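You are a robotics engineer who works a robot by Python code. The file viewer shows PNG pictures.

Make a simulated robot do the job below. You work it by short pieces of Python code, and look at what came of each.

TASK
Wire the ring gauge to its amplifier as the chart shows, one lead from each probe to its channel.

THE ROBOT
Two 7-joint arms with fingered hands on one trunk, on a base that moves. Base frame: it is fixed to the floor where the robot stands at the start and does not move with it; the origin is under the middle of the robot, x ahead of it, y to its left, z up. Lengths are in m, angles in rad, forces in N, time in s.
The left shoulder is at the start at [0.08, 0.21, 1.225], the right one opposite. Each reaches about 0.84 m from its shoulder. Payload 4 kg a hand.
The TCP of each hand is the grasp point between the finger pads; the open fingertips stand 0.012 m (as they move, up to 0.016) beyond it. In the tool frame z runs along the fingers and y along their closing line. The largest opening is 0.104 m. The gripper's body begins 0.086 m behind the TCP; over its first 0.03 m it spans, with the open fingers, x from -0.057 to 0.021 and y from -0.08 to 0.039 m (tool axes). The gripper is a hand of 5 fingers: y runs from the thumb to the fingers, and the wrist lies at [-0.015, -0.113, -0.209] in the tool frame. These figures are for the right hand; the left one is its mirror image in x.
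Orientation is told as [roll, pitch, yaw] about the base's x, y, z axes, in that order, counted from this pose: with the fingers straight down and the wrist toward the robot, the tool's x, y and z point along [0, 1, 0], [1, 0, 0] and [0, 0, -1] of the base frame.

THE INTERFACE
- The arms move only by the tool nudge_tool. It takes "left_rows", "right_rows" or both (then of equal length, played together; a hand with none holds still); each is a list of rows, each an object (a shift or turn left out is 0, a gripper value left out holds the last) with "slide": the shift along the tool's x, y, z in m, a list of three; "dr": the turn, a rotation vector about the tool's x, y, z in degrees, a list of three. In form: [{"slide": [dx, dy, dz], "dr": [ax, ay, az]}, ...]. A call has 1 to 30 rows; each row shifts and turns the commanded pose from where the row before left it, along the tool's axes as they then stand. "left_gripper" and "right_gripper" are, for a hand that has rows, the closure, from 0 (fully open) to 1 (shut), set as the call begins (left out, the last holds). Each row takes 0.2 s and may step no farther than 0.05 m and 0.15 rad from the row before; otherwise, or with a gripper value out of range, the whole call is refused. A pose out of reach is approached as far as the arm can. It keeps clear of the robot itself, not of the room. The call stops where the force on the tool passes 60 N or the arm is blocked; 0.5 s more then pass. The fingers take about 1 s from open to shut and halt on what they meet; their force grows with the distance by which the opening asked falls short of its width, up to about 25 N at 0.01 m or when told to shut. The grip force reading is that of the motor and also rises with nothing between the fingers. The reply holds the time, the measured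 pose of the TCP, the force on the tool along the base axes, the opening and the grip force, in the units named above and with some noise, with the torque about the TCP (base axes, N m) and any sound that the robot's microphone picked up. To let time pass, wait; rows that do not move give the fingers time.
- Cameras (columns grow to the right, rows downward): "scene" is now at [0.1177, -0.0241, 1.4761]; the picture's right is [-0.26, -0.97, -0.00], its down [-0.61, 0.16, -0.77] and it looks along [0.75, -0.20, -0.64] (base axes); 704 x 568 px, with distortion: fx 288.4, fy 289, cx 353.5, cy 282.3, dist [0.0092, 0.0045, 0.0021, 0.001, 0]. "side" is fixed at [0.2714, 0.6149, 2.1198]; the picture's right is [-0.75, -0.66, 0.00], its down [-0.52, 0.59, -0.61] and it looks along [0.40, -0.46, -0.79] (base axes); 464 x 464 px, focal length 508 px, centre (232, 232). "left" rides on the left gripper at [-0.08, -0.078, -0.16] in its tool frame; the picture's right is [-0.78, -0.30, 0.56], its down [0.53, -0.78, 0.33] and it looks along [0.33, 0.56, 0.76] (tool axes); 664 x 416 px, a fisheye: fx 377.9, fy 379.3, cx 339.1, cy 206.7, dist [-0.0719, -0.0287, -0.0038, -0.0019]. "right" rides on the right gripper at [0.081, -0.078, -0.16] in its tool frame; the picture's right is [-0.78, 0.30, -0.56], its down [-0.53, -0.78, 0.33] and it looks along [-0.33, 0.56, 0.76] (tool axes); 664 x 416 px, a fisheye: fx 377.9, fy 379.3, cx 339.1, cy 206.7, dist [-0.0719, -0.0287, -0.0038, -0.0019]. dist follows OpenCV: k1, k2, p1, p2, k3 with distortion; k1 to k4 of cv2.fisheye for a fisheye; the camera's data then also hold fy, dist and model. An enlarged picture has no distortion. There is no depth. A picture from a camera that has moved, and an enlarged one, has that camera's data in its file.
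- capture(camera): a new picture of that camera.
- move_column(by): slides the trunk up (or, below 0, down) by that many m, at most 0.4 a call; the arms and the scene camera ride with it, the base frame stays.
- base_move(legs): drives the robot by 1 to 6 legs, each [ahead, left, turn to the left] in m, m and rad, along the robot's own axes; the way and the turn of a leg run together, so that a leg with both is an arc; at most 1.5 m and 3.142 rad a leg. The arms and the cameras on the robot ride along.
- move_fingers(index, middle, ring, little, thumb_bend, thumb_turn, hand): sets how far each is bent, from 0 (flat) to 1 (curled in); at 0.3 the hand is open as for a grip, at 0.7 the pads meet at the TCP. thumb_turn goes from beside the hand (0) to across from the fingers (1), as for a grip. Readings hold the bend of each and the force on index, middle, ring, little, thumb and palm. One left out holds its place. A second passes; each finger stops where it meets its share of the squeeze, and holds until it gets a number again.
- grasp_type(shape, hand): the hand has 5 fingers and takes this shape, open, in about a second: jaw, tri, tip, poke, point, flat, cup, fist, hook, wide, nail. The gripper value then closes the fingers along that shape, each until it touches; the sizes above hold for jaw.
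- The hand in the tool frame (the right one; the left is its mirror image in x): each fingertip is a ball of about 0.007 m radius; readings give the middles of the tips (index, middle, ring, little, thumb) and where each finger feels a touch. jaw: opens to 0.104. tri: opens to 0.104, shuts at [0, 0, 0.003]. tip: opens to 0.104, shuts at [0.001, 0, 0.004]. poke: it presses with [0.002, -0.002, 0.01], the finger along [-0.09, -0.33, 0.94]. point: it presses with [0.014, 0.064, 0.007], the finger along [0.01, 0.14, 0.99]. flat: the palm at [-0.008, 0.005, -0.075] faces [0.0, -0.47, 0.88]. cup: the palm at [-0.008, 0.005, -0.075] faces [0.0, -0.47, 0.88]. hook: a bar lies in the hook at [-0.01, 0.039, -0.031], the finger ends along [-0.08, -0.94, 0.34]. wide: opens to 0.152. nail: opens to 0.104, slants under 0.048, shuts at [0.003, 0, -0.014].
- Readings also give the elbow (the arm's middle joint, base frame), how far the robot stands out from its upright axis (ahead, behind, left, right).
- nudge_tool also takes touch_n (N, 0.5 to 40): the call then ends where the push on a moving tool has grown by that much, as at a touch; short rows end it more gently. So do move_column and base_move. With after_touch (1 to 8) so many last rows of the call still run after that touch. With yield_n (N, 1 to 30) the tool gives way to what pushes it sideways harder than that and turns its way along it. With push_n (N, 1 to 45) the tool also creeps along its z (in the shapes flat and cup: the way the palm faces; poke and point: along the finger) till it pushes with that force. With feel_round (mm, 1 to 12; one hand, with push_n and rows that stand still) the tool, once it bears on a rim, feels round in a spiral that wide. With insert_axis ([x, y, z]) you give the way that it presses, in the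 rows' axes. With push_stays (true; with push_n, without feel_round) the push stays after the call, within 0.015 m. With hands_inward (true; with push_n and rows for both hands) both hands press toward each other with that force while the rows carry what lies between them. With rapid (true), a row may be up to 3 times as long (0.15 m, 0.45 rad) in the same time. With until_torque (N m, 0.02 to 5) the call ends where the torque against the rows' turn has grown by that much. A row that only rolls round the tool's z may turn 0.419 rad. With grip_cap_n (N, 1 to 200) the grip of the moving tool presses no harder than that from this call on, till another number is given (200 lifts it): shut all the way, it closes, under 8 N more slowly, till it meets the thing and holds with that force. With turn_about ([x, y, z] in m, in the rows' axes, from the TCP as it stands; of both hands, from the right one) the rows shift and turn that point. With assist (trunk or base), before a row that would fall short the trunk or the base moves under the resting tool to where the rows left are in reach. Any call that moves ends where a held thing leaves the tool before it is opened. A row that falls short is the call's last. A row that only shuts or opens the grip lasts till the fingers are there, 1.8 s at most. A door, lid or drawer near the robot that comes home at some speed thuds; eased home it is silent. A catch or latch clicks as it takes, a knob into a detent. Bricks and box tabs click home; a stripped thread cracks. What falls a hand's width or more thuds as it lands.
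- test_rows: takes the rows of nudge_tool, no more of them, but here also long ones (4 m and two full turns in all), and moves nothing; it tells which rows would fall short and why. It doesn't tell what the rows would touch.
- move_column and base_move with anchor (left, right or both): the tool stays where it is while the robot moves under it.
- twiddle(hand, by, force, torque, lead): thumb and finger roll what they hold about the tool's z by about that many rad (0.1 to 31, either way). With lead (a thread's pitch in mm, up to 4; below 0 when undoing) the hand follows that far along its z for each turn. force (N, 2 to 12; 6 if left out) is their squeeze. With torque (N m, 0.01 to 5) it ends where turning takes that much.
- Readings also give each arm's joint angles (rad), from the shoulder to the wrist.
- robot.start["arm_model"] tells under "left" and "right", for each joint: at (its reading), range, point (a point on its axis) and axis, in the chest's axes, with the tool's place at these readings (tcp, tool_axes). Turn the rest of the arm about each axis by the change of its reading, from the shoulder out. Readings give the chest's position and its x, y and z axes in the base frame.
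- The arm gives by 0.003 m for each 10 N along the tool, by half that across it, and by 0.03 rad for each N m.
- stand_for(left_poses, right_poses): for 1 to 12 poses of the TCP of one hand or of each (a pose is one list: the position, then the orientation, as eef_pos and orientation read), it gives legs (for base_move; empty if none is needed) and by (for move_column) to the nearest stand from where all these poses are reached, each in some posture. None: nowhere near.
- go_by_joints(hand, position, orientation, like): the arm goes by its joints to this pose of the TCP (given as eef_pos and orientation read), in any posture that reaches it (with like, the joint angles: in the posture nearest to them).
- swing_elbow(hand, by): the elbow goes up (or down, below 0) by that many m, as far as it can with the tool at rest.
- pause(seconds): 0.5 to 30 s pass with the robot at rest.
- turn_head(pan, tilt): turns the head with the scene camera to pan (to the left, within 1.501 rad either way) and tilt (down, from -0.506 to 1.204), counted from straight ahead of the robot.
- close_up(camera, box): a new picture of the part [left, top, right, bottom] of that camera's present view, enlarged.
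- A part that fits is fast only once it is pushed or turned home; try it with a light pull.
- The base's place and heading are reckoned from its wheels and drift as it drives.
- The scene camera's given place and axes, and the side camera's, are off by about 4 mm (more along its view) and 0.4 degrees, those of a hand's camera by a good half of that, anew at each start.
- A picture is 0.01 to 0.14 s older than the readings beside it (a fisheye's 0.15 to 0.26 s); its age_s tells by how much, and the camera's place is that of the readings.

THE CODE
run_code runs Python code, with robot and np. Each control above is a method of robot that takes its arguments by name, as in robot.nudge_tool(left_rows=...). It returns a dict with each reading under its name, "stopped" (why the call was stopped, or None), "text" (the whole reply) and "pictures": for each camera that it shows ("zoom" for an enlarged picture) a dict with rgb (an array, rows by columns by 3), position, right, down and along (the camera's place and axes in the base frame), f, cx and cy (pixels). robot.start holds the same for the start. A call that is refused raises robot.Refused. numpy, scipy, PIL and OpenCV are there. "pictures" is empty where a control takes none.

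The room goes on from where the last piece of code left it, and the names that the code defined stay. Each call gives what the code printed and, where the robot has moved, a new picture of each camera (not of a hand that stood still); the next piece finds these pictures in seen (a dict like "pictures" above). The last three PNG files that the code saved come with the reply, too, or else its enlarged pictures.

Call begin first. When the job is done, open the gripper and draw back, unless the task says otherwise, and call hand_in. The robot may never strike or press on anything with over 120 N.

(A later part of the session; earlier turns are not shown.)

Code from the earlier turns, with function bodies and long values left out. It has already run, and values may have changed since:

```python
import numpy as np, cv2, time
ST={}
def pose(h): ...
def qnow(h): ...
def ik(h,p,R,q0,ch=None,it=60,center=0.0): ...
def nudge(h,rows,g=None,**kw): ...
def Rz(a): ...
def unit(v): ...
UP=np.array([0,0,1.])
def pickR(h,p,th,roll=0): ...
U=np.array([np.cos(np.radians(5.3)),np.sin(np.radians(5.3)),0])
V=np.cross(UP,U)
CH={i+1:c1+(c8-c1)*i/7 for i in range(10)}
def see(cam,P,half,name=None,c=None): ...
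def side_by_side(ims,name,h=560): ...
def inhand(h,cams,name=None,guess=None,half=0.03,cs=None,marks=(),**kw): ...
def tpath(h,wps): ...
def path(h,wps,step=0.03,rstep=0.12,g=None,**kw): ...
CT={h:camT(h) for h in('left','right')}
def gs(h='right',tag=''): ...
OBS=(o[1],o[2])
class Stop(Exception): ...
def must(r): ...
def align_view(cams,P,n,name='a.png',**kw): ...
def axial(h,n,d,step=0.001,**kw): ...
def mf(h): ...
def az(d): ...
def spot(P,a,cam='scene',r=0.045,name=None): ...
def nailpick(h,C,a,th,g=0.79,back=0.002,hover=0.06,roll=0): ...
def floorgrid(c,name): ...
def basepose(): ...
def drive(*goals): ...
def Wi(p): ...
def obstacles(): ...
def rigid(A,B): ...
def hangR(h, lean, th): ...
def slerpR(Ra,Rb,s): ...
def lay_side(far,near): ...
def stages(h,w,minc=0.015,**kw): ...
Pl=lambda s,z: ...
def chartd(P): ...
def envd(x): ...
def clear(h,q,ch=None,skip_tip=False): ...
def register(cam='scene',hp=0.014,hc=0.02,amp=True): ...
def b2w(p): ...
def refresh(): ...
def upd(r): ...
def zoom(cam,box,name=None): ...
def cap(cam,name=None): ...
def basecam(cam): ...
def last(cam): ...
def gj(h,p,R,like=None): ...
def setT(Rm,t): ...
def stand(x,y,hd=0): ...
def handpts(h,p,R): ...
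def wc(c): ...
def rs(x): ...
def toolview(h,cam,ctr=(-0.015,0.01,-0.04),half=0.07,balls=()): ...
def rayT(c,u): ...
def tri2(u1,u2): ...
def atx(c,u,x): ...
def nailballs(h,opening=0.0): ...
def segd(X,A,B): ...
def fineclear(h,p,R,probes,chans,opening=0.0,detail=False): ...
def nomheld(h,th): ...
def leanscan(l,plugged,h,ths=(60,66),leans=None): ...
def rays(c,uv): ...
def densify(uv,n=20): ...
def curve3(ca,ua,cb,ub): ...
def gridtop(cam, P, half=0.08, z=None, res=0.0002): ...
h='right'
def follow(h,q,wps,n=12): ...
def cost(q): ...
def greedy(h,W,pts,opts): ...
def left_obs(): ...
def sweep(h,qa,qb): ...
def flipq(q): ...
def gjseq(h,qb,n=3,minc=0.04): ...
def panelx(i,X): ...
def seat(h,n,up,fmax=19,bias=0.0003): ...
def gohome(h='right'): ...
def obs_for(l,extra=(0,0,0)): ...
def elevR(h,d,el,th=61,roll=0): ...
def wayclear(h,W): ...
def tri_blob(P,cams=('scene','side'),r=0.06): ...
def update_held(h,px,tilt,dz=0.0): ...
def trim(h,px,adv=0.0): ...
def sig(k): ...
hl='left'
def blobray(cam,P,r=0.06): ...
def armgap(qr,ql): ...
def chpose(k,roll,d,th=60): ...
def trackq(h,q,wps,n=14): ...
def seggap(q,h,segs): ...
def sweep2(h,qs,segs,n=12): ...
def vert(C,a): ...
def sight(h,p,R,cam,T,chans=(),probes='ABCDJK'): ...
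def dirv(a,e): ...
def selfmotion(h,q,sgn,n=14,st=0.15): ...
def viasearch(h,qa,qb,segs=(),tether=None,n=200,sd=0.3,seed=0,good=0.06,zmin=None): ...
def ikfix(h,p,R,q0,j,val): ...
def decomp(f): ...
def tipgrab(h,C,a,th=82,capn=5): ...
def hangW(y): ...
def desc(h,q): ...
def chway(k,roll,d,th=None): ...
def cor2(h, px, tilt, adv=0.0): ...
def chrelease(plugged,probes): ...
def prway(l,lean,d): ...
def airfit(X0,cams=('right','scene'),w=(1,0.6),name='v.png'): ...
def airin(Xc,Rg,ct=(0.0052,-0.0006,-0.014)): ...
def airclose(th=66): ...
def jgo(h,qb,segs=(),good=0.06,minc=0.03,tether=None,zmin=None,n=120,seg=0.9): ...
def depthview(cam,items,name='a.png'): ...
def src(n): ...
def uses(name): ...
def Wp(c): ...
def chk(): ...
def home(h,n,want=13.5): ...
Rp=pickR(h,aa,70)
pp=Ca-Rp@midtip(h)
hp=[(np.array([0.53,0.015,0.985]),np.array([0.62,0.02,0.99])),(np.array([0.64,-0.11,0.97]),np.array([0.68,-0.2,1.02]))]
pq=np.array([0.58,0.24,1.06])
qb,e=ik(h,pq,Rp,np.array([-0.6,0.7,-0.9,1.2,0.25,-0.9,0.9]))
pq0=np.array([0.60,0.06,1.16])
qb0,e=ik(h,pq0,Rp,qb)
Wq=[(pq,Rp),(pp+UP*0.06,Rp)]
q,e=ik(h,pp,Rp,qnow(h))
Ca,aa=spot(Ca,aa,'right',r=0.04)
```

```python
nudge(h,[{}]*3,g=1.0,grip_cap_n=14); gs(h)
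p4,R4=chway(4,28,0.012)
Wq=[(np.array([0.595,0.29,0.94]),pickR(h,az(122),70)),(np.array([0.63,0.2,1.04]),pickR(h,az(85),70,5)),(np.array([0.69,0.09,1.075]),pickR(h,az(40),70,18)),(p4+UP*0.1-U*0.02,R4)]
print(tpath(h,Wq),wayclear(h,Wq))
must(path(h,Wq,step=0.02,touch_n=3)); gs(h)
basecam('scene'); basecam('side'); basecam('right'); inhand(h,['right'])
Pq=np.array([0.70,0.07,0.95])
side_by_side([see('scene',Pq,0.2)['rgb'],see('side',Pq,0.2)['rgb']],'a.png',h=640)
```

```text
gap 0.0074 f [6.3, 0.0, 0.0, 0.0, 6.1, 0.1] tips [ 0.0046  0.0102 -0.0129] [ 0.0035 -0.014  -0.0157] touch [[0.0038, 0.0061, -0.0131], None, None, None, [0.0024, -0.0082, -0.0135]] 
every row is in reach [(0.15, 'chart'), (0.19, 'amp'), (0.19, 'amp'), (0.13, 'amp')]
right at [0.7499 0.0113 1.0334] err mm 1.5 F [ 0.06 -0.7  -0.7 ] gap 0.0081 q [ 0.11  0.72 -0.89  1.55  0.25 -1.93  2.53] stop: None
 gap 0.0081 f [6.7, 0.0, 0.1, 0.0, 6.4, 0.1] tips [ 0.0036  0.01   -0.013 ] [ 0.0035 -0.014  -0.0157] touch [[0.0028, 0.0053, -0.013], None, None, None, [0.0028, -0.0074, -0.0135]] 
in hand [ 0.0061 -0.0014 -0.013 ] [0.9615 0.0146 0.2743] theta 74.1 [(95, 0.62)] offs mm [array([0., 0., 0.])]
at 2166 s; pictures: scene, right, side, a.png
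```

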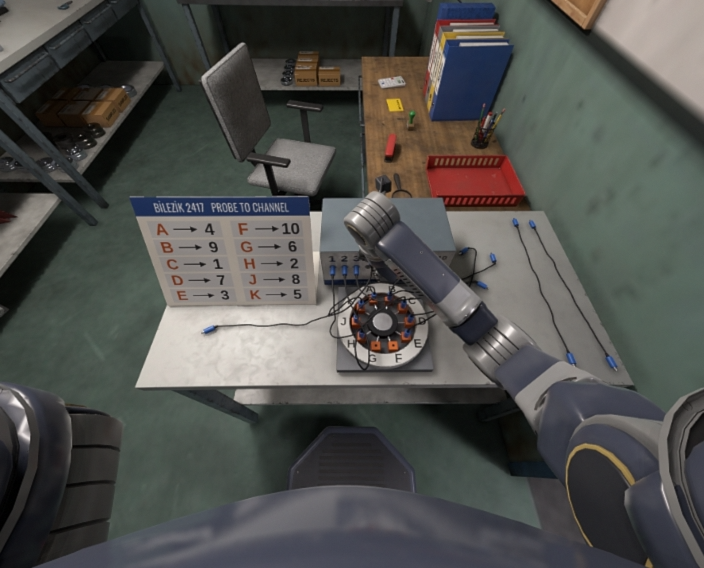

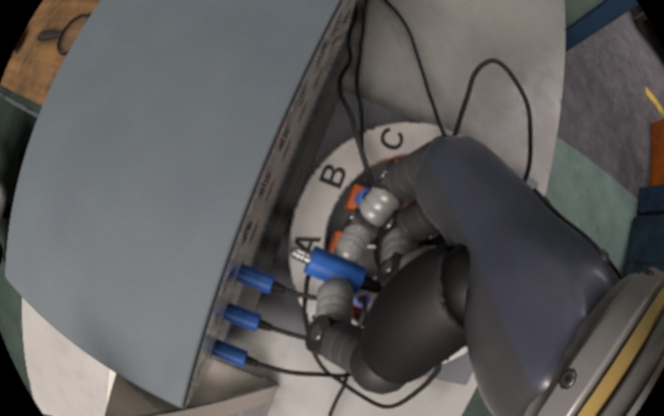

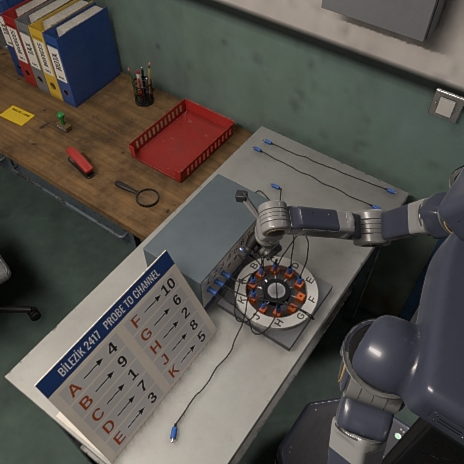

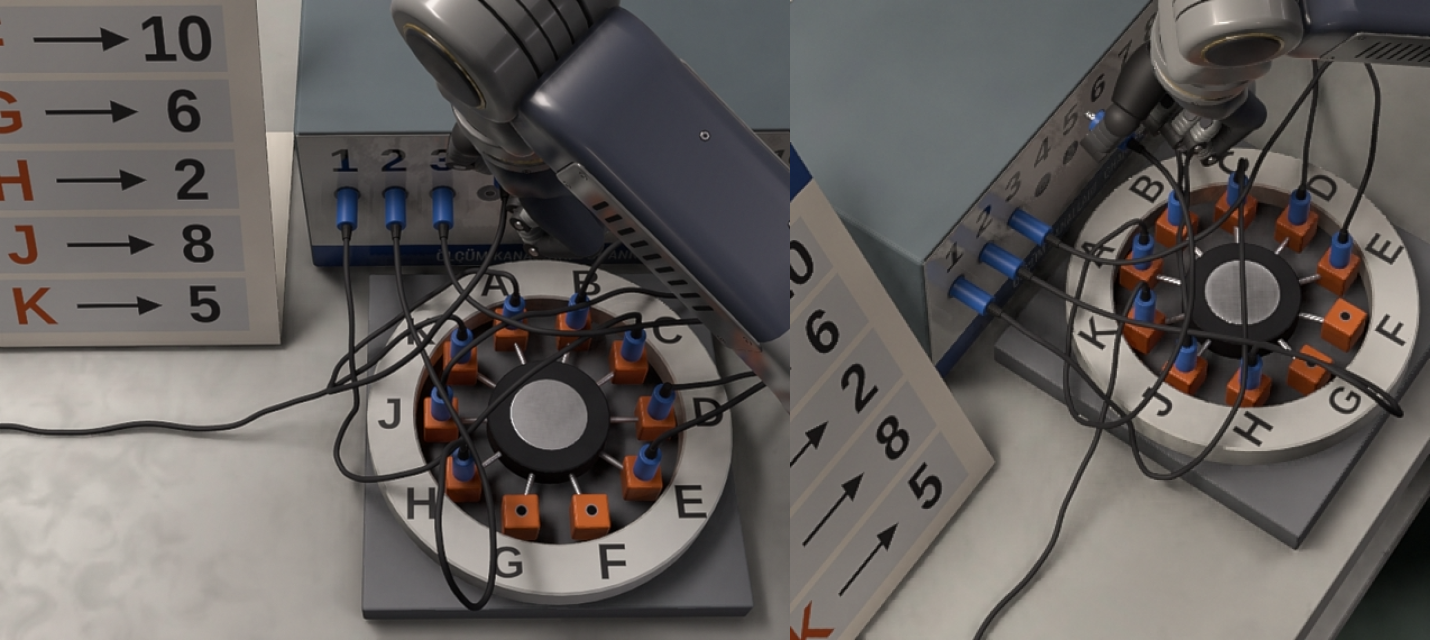

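```python
nudge(h,[{}]*5,g=1.0,grip_cap_n=20); gs(h)
print(ST['text'] if 'text' in ST else list(ST.keys()))
```

```text
gap 0.0072 f [7.6, 0.0, 0.0, 0.0, 7.4, 0.0] tips [ 0.0036  0.01   -0.013 ] [ 0.003  -0.0136 -0.015 ] touch [[0.003, 0.006, -0.0124], None, None, None, [0.0015, -0.0076, -0.0138]] 
clock: 2167.3
left_eef_pos: [0.5056, 0.572, 1.1705]
left_orientation: [1.015, -0.526, -1.399]
left_contact_force: [-1.1, -0.6, -0.5]
left_mean force: [0.04, 0.12, -0.01]
left_moment: [-0.01, 0.03, -0.01]
left_finger_gap: 0.0053
left_gripper_force: 0.0
left_shape: nail
left_bend: [0.75, 0.93, 0.95, 0.96, 0.5, 1.0]
left_finger forces: [0.0, 0.0, 0.0, 0.0, 0.0, 0.0]
left_fingertips: [[-0.0042, 0.0095, -0.0146], [0.0077, -0.0035, -0.0469], [0.0256, -0.0072, -0.0566], [0.0356, -0.0085, -0.0619], [-0.0028, -0.0106, -0.0166]]
left_joint angles: [1.854, 0.827, -0.707, 1.11, 2.077, -1.868, -2.206]
left_elbow: [0.1988, 0.4287, 1.1436]
right_eef_pos: [0.6921, -0.02, 1.0337]
right_orientation: [0.328, 0.492, -1.6]
right_contact_force: [0.3, 0.4, 0.0]
right_mean force: [-0.04, 0.29, -0.26]
right_moment: [-0.01, -0.02, -0.02]
right_finger_gap: 0.0072
right_gripper_force: 9.0
right_shape: nail
right_bend: [0.74, 1.0, 1.0, 1.0, 0.5, 1.0]
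right_finger forces: [7.6, 0.0, 0.0, 0.0, 7.4, 0.0]
right_fingertips: [[0.0036, 0.01, -0.013], [-0.0096, -0.0022, -0.0585], [-0.0254, -0.0038, -0.0665], [-0.0368, -0.0047, -0.0711], [0.003, -0.0136, -0.015]]
right_touch: [[0.003, 0.006, -0.0124], -, -, -, [0.0015, -0.0076, -0.0138]]
right_joint angles: [0.112, 0.717, -0.887, 1.546, 0.25, -1.937, 2.532]
right_elbow: [0.448, -0.225, 1.1259]
right joints allow a turn about the tool's z of: [0.524, -6.283]
trunk travel left (down, up): [-0.733, 0.107]
robot x, y, heading: [0.1855, 0.0276, -0.009]
stands out: [0.517, 0.27, 0.735, 0.311]
chest position: [0.1868, 0.0246, 1.3573]
chest axes: [[1.0, -0.0087, -0.0017], [0.0087, 1.0, -0.0015], [0.0017, 0.0014, 1.0]]
head pan, tilt: [0.0, 0.998]
at 2167 s; pictures: scene, side
```

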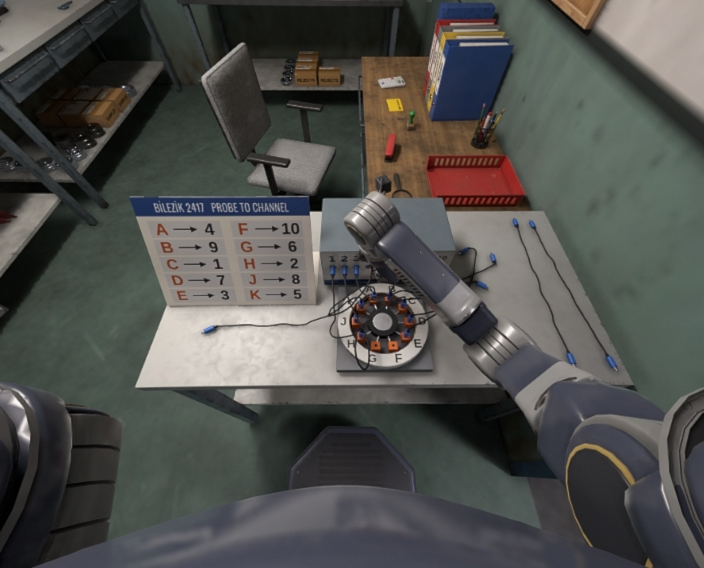

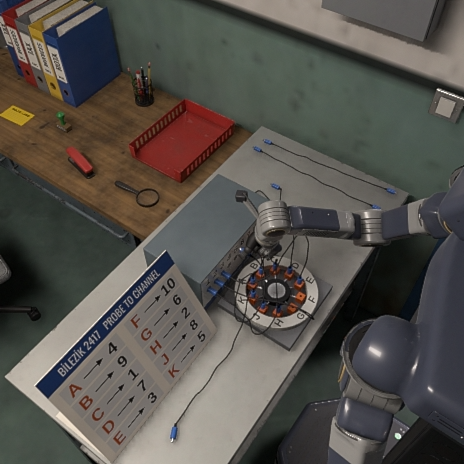

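```python
nudge(h,[{}]*5,g=1.0,grip_cap_n=200); gs(h); print(ST['right_gripper_force'])
basecam('right'); inhand(h,['right'],'v.png')
p4,R4=chway(4,28,0.012)
must(path(h,[(p4+UP*0.04,R4)],step=0.01,touch_n=3))
basecam('right'); basecam('side'); basecam('scene')
align_view(['right','side','scene'],CH[4]+UP*0.04,-U)
```

```text
gap 0.0072 f [9.9, 0.0, 0.0, 0.0, 9.6, 0.1] tips [ 0.004   0.0102 -0.0138] [ 0.003  -0.0136 -0.015 ] touch [[0.0039, 0.0054, -0.0131], None, None, None, [0.0032, -0.0076, -0.0135]] 
11.6
in hand [ 0.0057 -0.0015 -0.0124] [ 0.9637 -0.0471  0.2627] theta 74.8 [(96, 0.68)] offs mm [array([0., 0., 0.])]
right at [0.7677 0.0152 0.9713] err mm 0.6 F [ 0.51 -0.05  0.1 ] gap 0.0072 q [ 0.09  0.71 -0.89  1.32  0.28 -1.77  2.48] stop: None
panel width 641 20 px/mm; e [array([-0.1017,  0.9931,  0.0586]), array([-0.0885,  0.8641, -0.4954]), array([-0.1016,  0.9914, -0.0822])]
at 2171 s; pictures: scene, right, side, v.png, a.png
```

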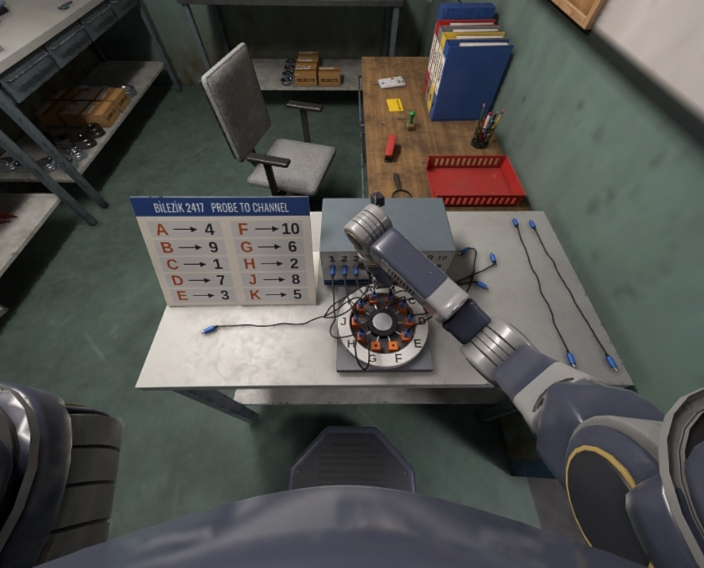

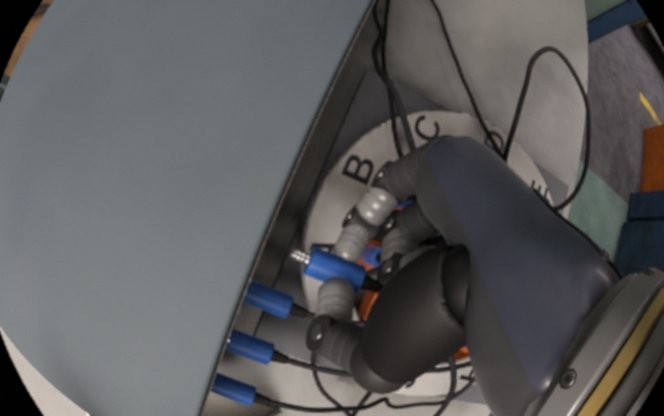

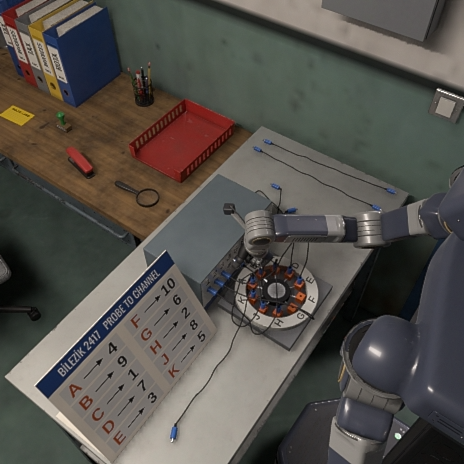

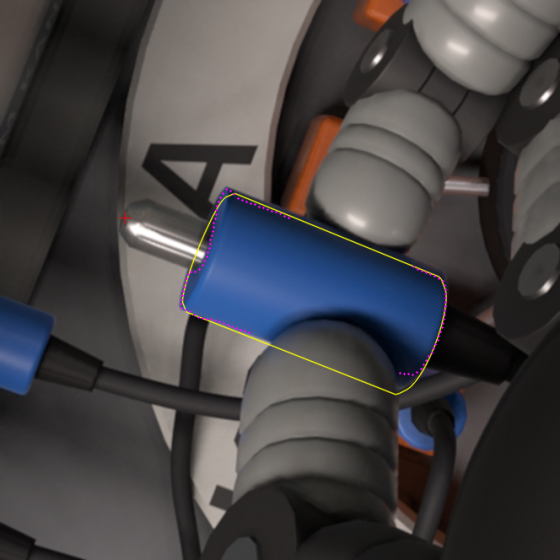

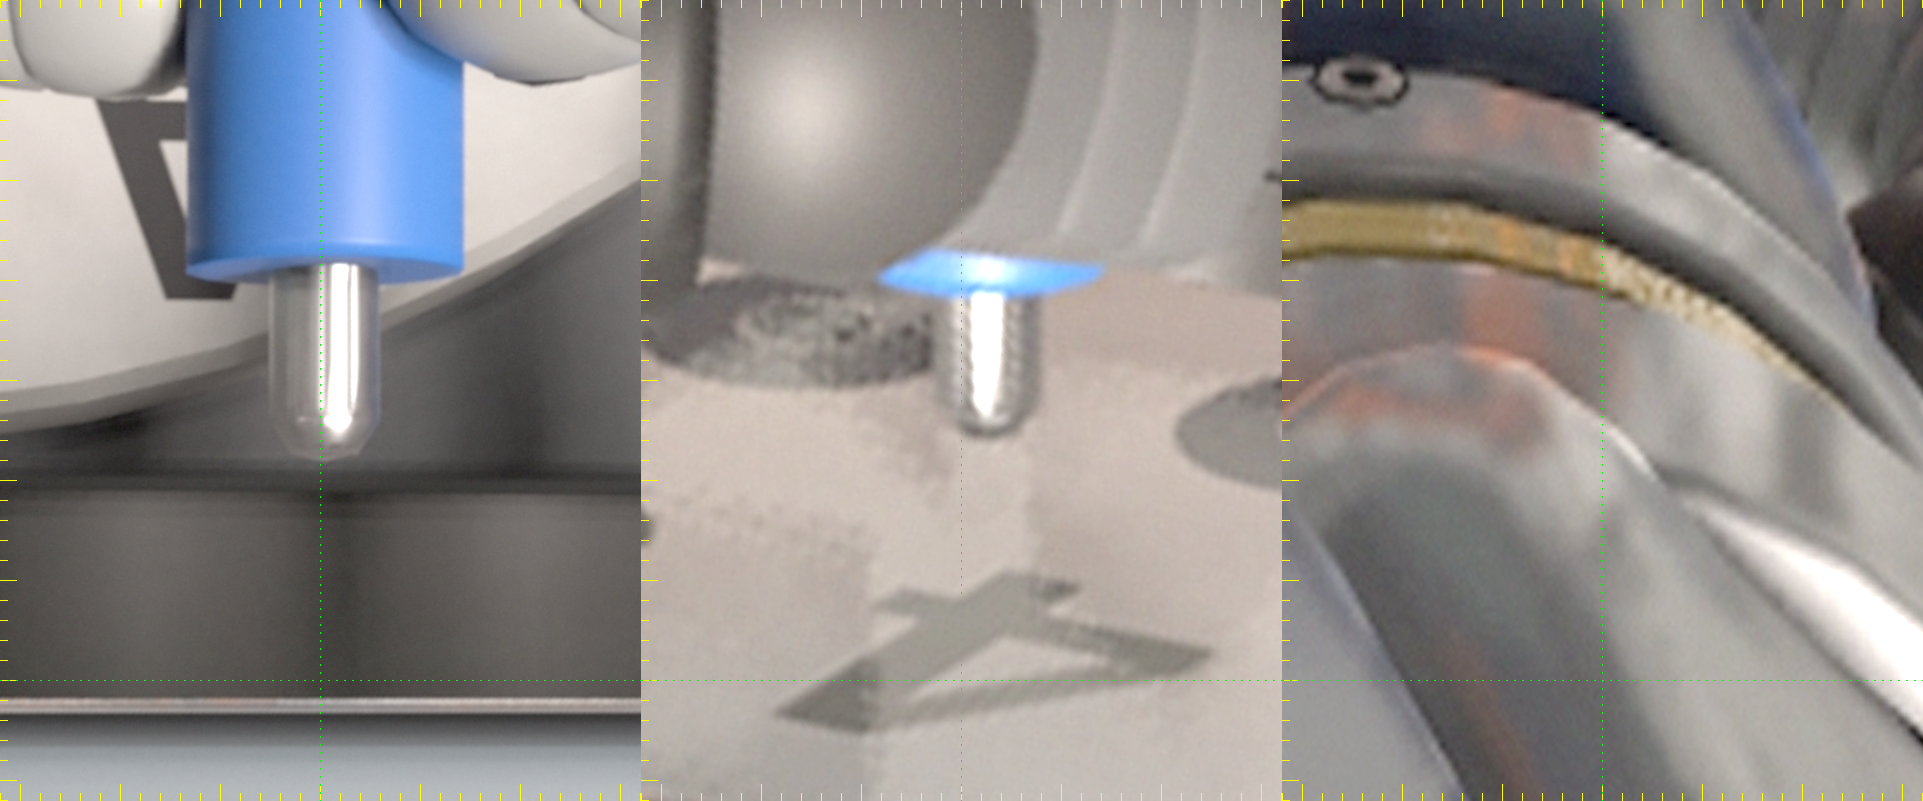

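```python
def obs_ch(k,dist=0.45,el=24,back=0.28,yaw=0):
    cp=CH[k]+dist*unit(V*np.cos(np.radians(el))+UP*np.sin(np.radians(el))-U*back)
    R=Rz(yaw)@OBS[1]; return cp-R@CT['left']['position'],R
qr=qnow(h)
for dist,back,yaw in ((0.45,0.28,0),(0.45,0.35,-15),(0.42,0.35,-15),(0.5,0.3,-10),(0.45,0.3,-25)):
    po,Ro=obs_ch(4,dist,24,back,yaw); qo,e=ik(hl,po,Ro,qnow(hl))
    cp=po+Ro@CT['left']['position']; d=Ro.T@unit(CH[4]-cp)
    print(dist,back,yaw,np.round(po,3),np.round(qo,2),'%.0e'%e,clear(hl,qo),armgap(qr,qo),'img',[round(float(d@CT['left'][a])/float(d@CT['left']['along']),2) for a in ('right','down')])
```

```text
0.45 0.28 0 [0.717 0.217 1.146] [ 0.89  0.87 -0.97  1.09  2.21 -1.76 -2.32] 1e-05 (0.079, 'chart', 9) 0.15 img [0.63, 0.31]
0.45 0.35 -15 [0.642 0.193 1.143] [ 0.94  0.82 -1.06  1.22  2.24 -1.92 -2.31] 3e-06 (0.092, 'chart', 9) 0.133 img [0.62, 0.74]
0.42 0.35 -15 [0.655 0.169 1.131] [ 0.87  0.81 -1.06  1.19  2.22 -1.87 -2.34] 1e-05 (0.078, 'chart', 9) 0.106 img [0.62, 0.74]
0.5 0.3 -10 [0.659 0.246 1.165] [ 0.99  0.91 -1.01  1.13  2.29 -1.97 -2.29] 9e-05 (0.102, 'chart', 9) 0.183 img [0.62, 0.55]
0.45 0.3 -25 [0.627 0.2   1.146] [ 0.92  1.01 -1.32  1.13  2.45 -1.98 -2.46] 1e-05 (0.073, 'chart', 9) 0.141 img [0.65, 0.96]
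at 2171 s; pictures: none, as the robot has not moved
```

```python
po,Ro=obs_ch(4,0.46,25,0.33,0)
Wl=[(np.array([0.56,0.40,1.2]),slerpR(pose(hl)[1],Ro,0.55)),(po,Ro)]
print(tpath(hl,Wl),wayclear(hl,Wl), trackq(hl,qnow(hl),Wl))
must(path(hl,Wl,step=0.03,touch_n=5))
basecam('left'); basecam('right'); basecam('side')
align_view(['right','left','side'],CH[4]+UP*0.04,-U)
```

```text
every row is in reach [(0.3, 'table'), (0.11, 'chart')] ([array([ 1.64,  0.71, -0.8 ,  1.47,  2.2 , -1.97, -2.  ]), array([ 0.98,  0.84, -1.02,  1.22,  2.23, -1.74, -2.27])], 0.03)
left at [0.6939 0.2141 1.1532] err mm 1.8 F [-0.24  0.38 -0.6 ] gap 0.0053 q [ 0.98  0.8  -0.97  1.23  2.18 -1.76 -2.25] stop: None
panel width 641 20 px/mm; e [array([-0.1017,  0.993 ,  0.0602]), array([-0.0342,  0.3341, -0.9419]), array([-0.0885,  0.8641, -0.4954])]
at 2189 s; pictures: scene, left, side, a.png
```

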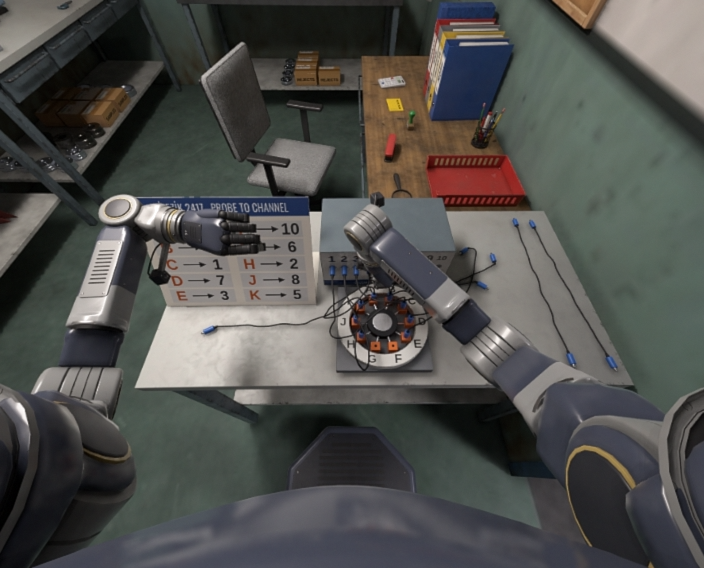

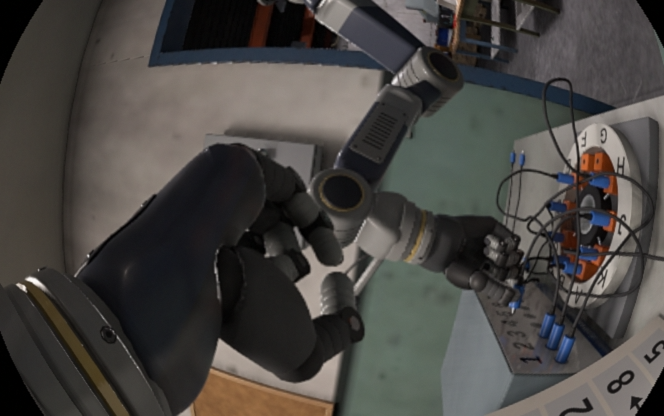

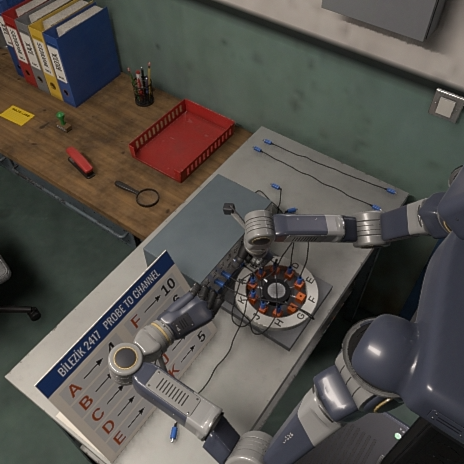

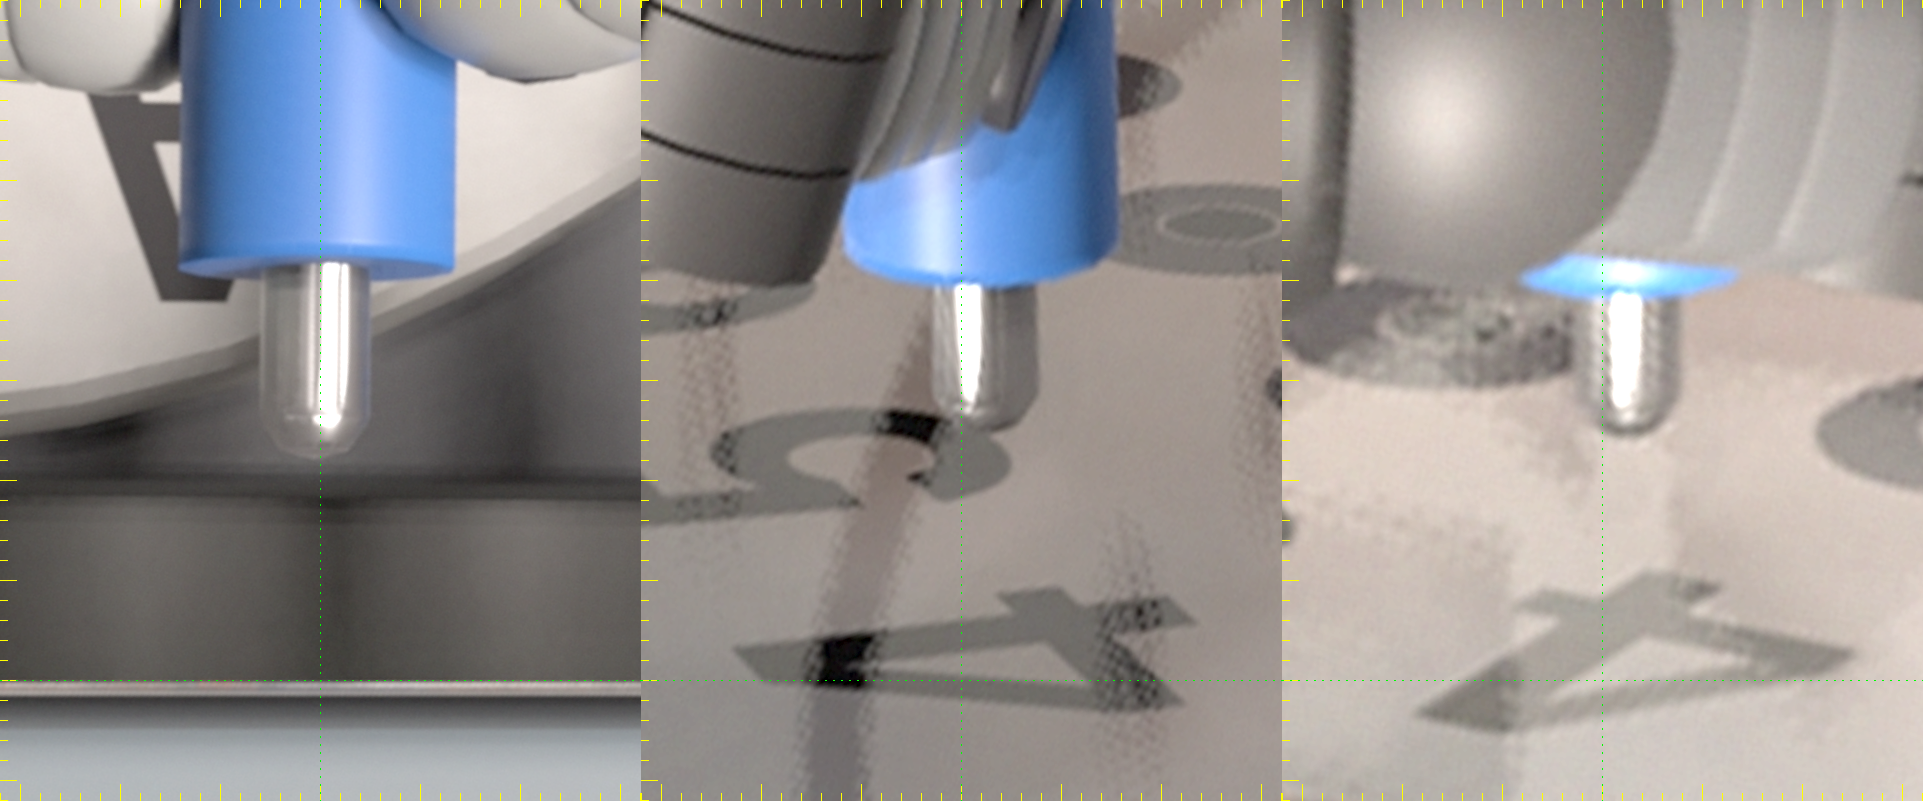

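```python
p4,R4=chway(4,28,0.009)
print(fineclear(h,p4,R4,'ABCDEHJK',[1,2,3],0.0,True))
must(path(h,[(p4+UP*0.01,R4),(p4,R4)],step=0.005,touch_n=3)); gs(h); print(mf(h))
basecam('left'); basecam('right'); basecam('side')
align_view(['right','left','side'],CH[4],-U)
```

```text
[(0.006, 'A', 2), (0.0112, 3, 4), (0.0209, 'B', 1), (0.0261, 'amp', 0)]
right at [0.7691 0.0148 0.9309] err mm 1.3 F [-0.58 -0.25 -0.2 ] gap 0.0068 q [ 0.09  0.66 -0.9   1.24  0.24 -1.65  2.46] stop: None
 gap 0.0068 f [11.1, 0.0, 0.0, 0.0, 10.9, 0.0] tips [ 0.0032  0.0101 -0.013 ] [ 0.003  -0.0136 -0.015 ] touch [[0.0041, 0.0046, -0.0134], None, None, None, [0.0031, -0.0075, -0.0142]] 
[-0.58 -0.25 -0.2 ]
panel width 641 20 px/mm; e [array([-0.1017,  0.9928,  0.0636]), array([-0.0423,  0.4131, -0.9097]), array([-0.0893,  0.8712, -0.4827])]
at 2192 s; pictures: scene, right, side, a.png
```

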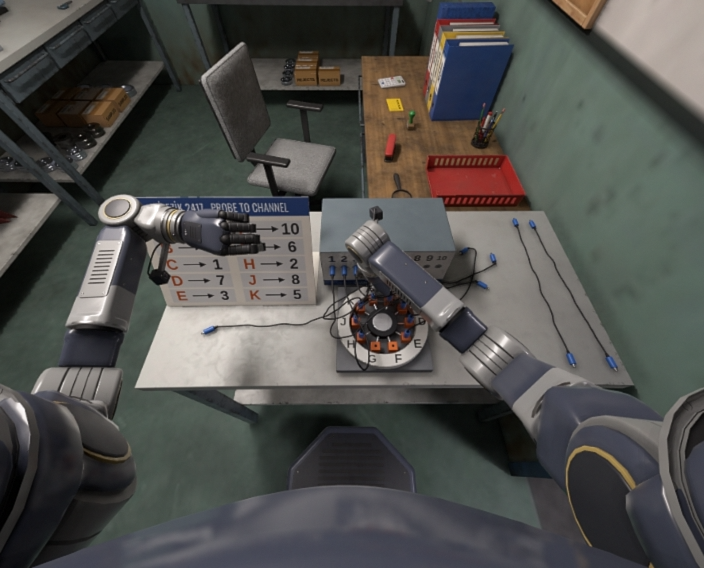

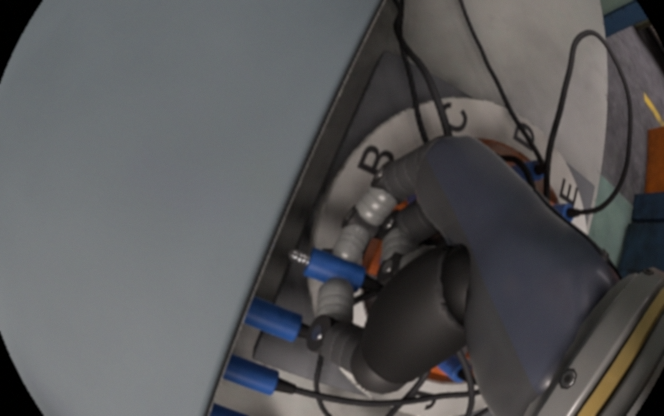

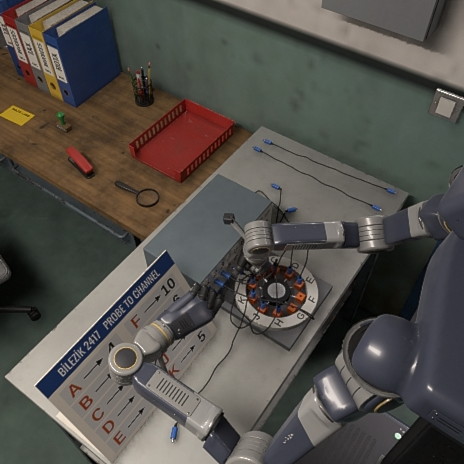

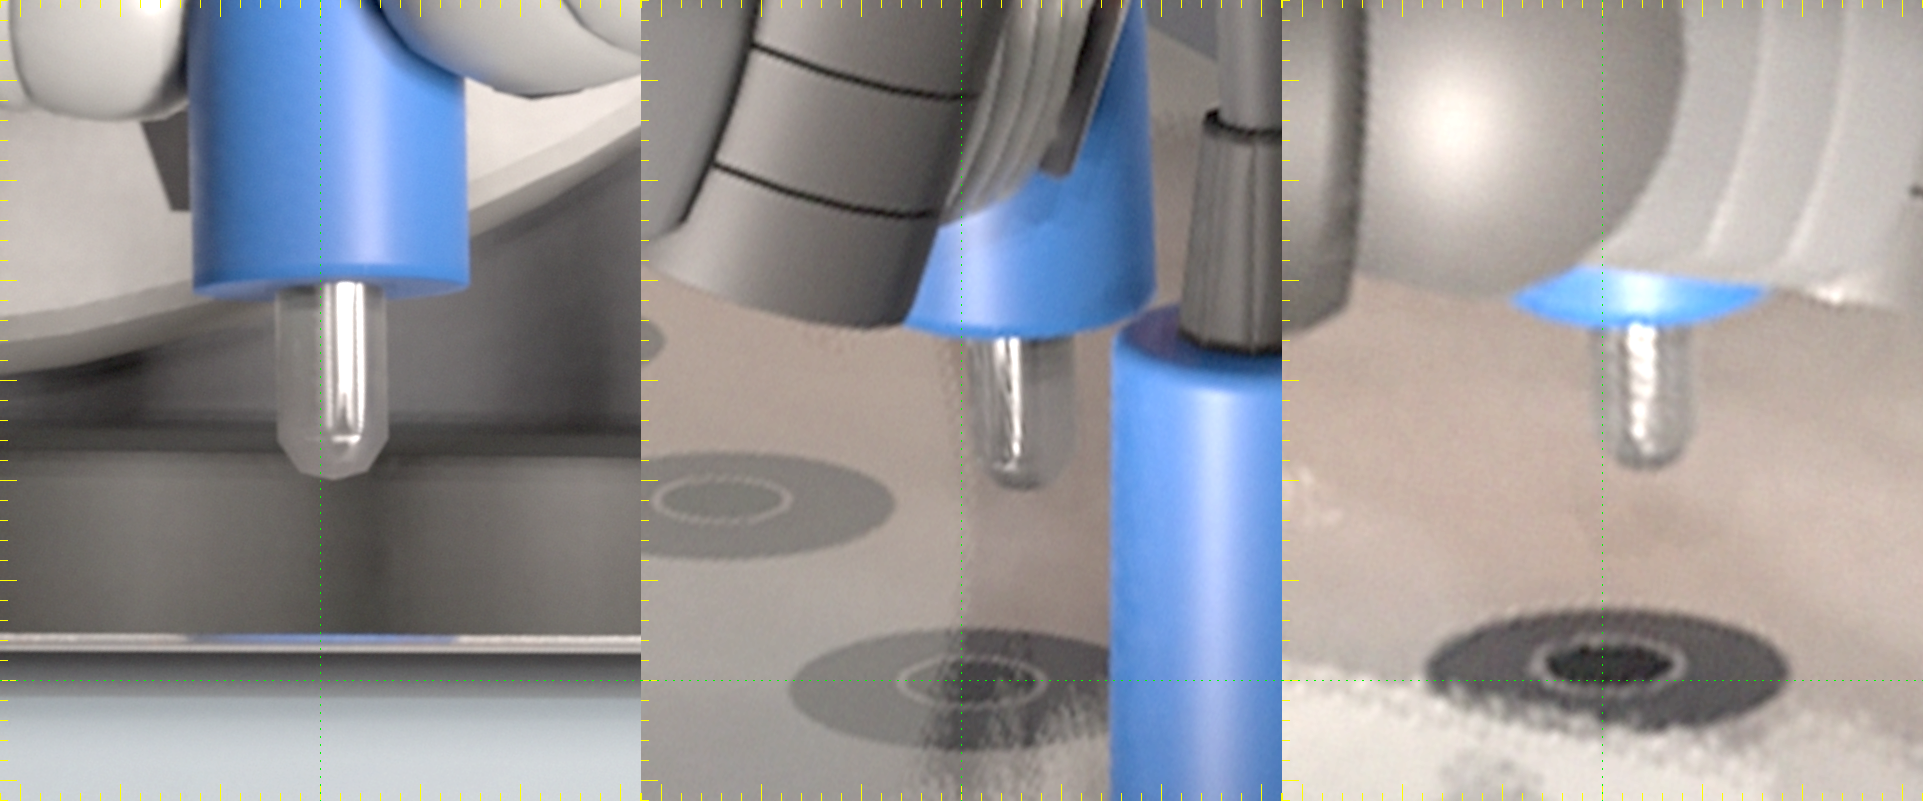

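```python
cor2(h,[13,52,38],[1.0,2.2,1.7],0.0055)
upd(robot.pause(seconds=0.5)); print(mf(h))
basecam('left'); basecam('right'); basecam('side')
align_view(['right','left','side'],CH[4],-U)
```

```text
shift mm [6.03 0.25 1.69] turn [ 0.2 -1.9 -1. ]
[ 0.1  -0.16 -0.01]
panel width 641 20 px/mm; e [array([-0.1016,  0.9923,  0.0711]), array([-0.0423,  0.4131, -0.9097]), array([-0.0893,  0.8712, -0.4827])]
at 2193 s; pictures: scene, right, side, a.png
```

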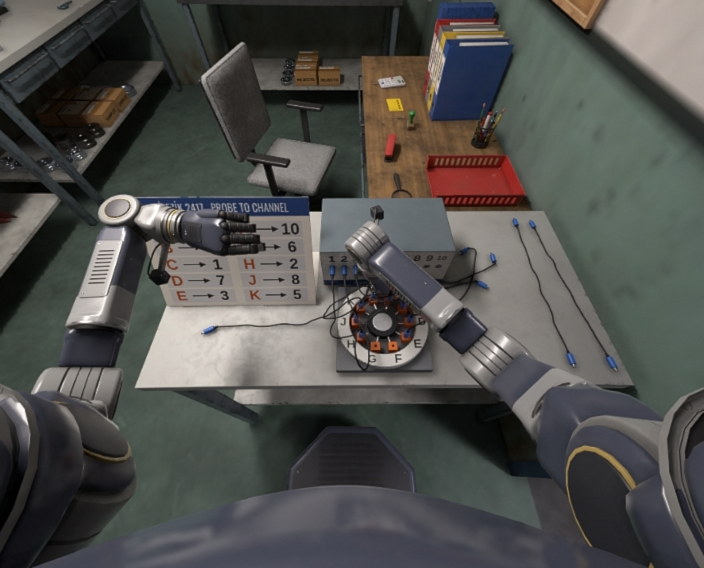

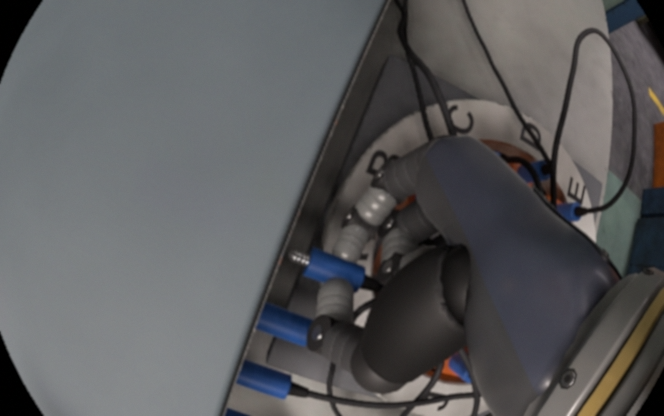

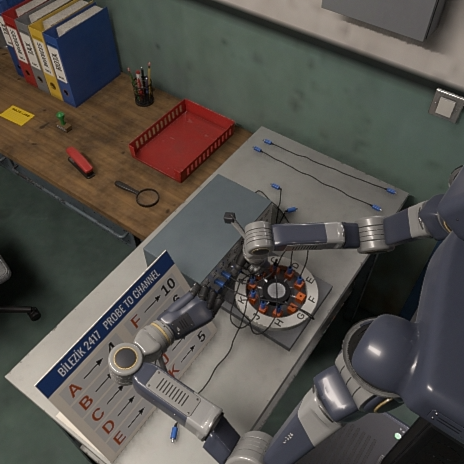

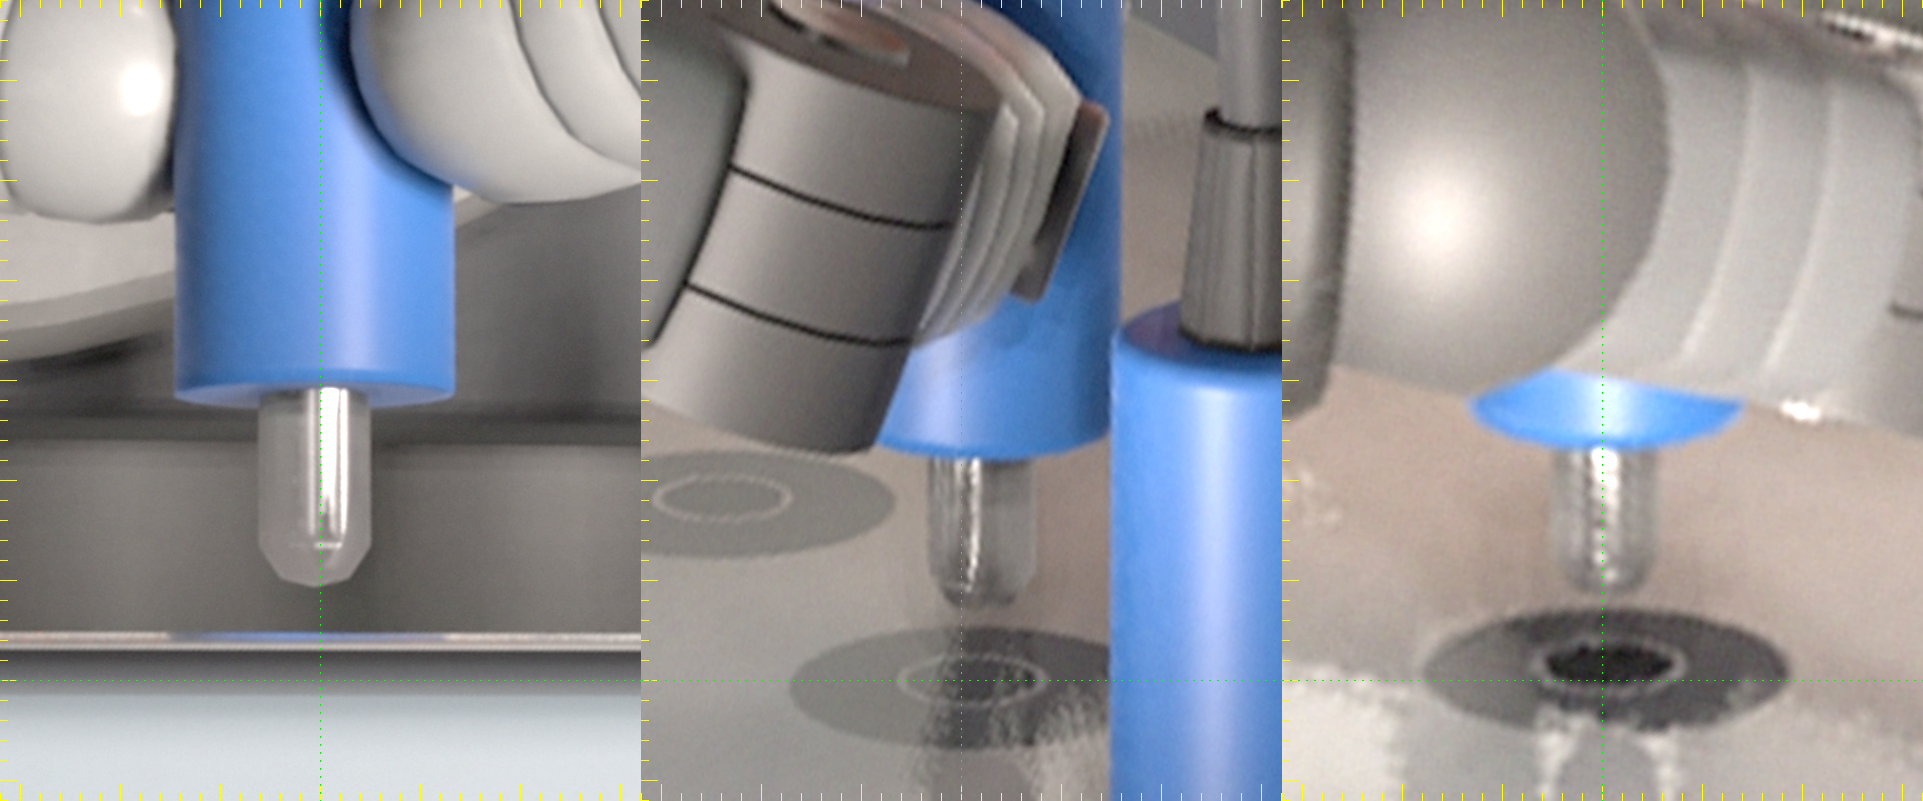

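```python
def seat3(h,n,up,cap=20,fmax=18,bias=0.0003,want=13.0):
    p0,R=pose(h); dep=lambda: ((p0-pose(h)[0])@n-up)*1e3; snap=False
    th=-R[:,1]; th=unit(th-n*(th@n))
    def rep(r):
        f=mf(h); s=f-n*(f@n); ff=ST[h+'_finger forces'] if h+'_finger forces' in ST else ST.get(h+'_finger_forces')
        print('  depth %.1f push %.1f side %.1f (thumb %.1f)'%(dep(),f@n,np.linalg.norm(s),s@th),'grip',[ff[0],ff[4]],r['stopped'] or ''); return f@n
    r=axial(h,n,up+0.003,touch_n=5); f=rep(r); snap|=bool(r.get('heard'))
    if r['stopped'] and dep()<1.2: raise Stop('on the rim')
    nudge(h,[{}]*2,g=1.0,grip_cap_n=cap); nb=0
    for i in range(12):
        d=-n*0.001
        if f>3 and nb<4 and not snap: d=d+th*bias/2; nb+=1
        r=nudge(h,[{'slide':[float(x) for x in pose(h)[1].T@d]}]*(1 if snap and f>10 else 2)+[{}]*2); f=rep(r); snap|=bool(r.get('heard'))
        if r['stopped']: raise Stop(r['stopped'])
        if dep()<2.2 and f>7: raise Stop('does not enter')
        if (snap and f>want) or f>fmax or dep()>15.5: break
    if nb: nudge(h,[{'slide':[float(x) for x in pose(h)[1].T@(-th*bias*nb)]},{},{}])
    print('snap',snap); return snap
print([k for k in ST if 'finger' in k])
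cor2(h,[-5,9,-2],[0,0,0],0.0)
sn=seat3(h,-U,0.0038,cap=200)
basecam('left'); basecam('right'); basecam('side')
align_view(['right','left','side'],CH[4],-U)
```

```text
['left_finger_gap', 'left_finger forces', 'left_fingertips', 'right_finger_gap', 'right_finger forces', 'right_fingertips']
shift mm [-0.03  0.28  0.55] turn [0. 0. 0.]
  depth 2.6 push 1.6 side 0.3 (thumb -0.1) grip [12.2, 11.9] 
  depth 4.9 push 2.7 side 1.1 (thumb -1.0) grip [18.7, 16.9] 
  depth 5.4 push 4.0 side 0.5 (thumb 0.2) grip [22.9, 23.6] 
  depth 5.8 push 6.5 side 0.8 (thumb 0.6) grip [23.5, 23.7] 
  depth 6.3 push 8.8 side 0.3 (thumb -0.2) grip [24.0, 23.1] 
  depth 6.0 push 9.8 side 1.4 (thumb -0.8) grip [24.1, 22.9] 
   HEARD snap
  depth 10.7 push 7.7 side 1.0 (thumb 0.2) grip [24.0, 23.6] 
  depth 11.1 push 9.5 side 1.1 (thumb -0.9) grip [24.3, 23.2] 
  depth 11.3 push 14.0 side 2.2 (thumb -0.9) grip [23.9, 24.5] 
snap True
panel width 641 20 px/mm; e [array([-0.1017,  0.9927,  0.0649]), array([-0.0421,  0.4113, -0.9105]), array([-0.0893,  0.8712, -0.4827])]
at 2206 s; pictures: scene, right, side, a.png
```

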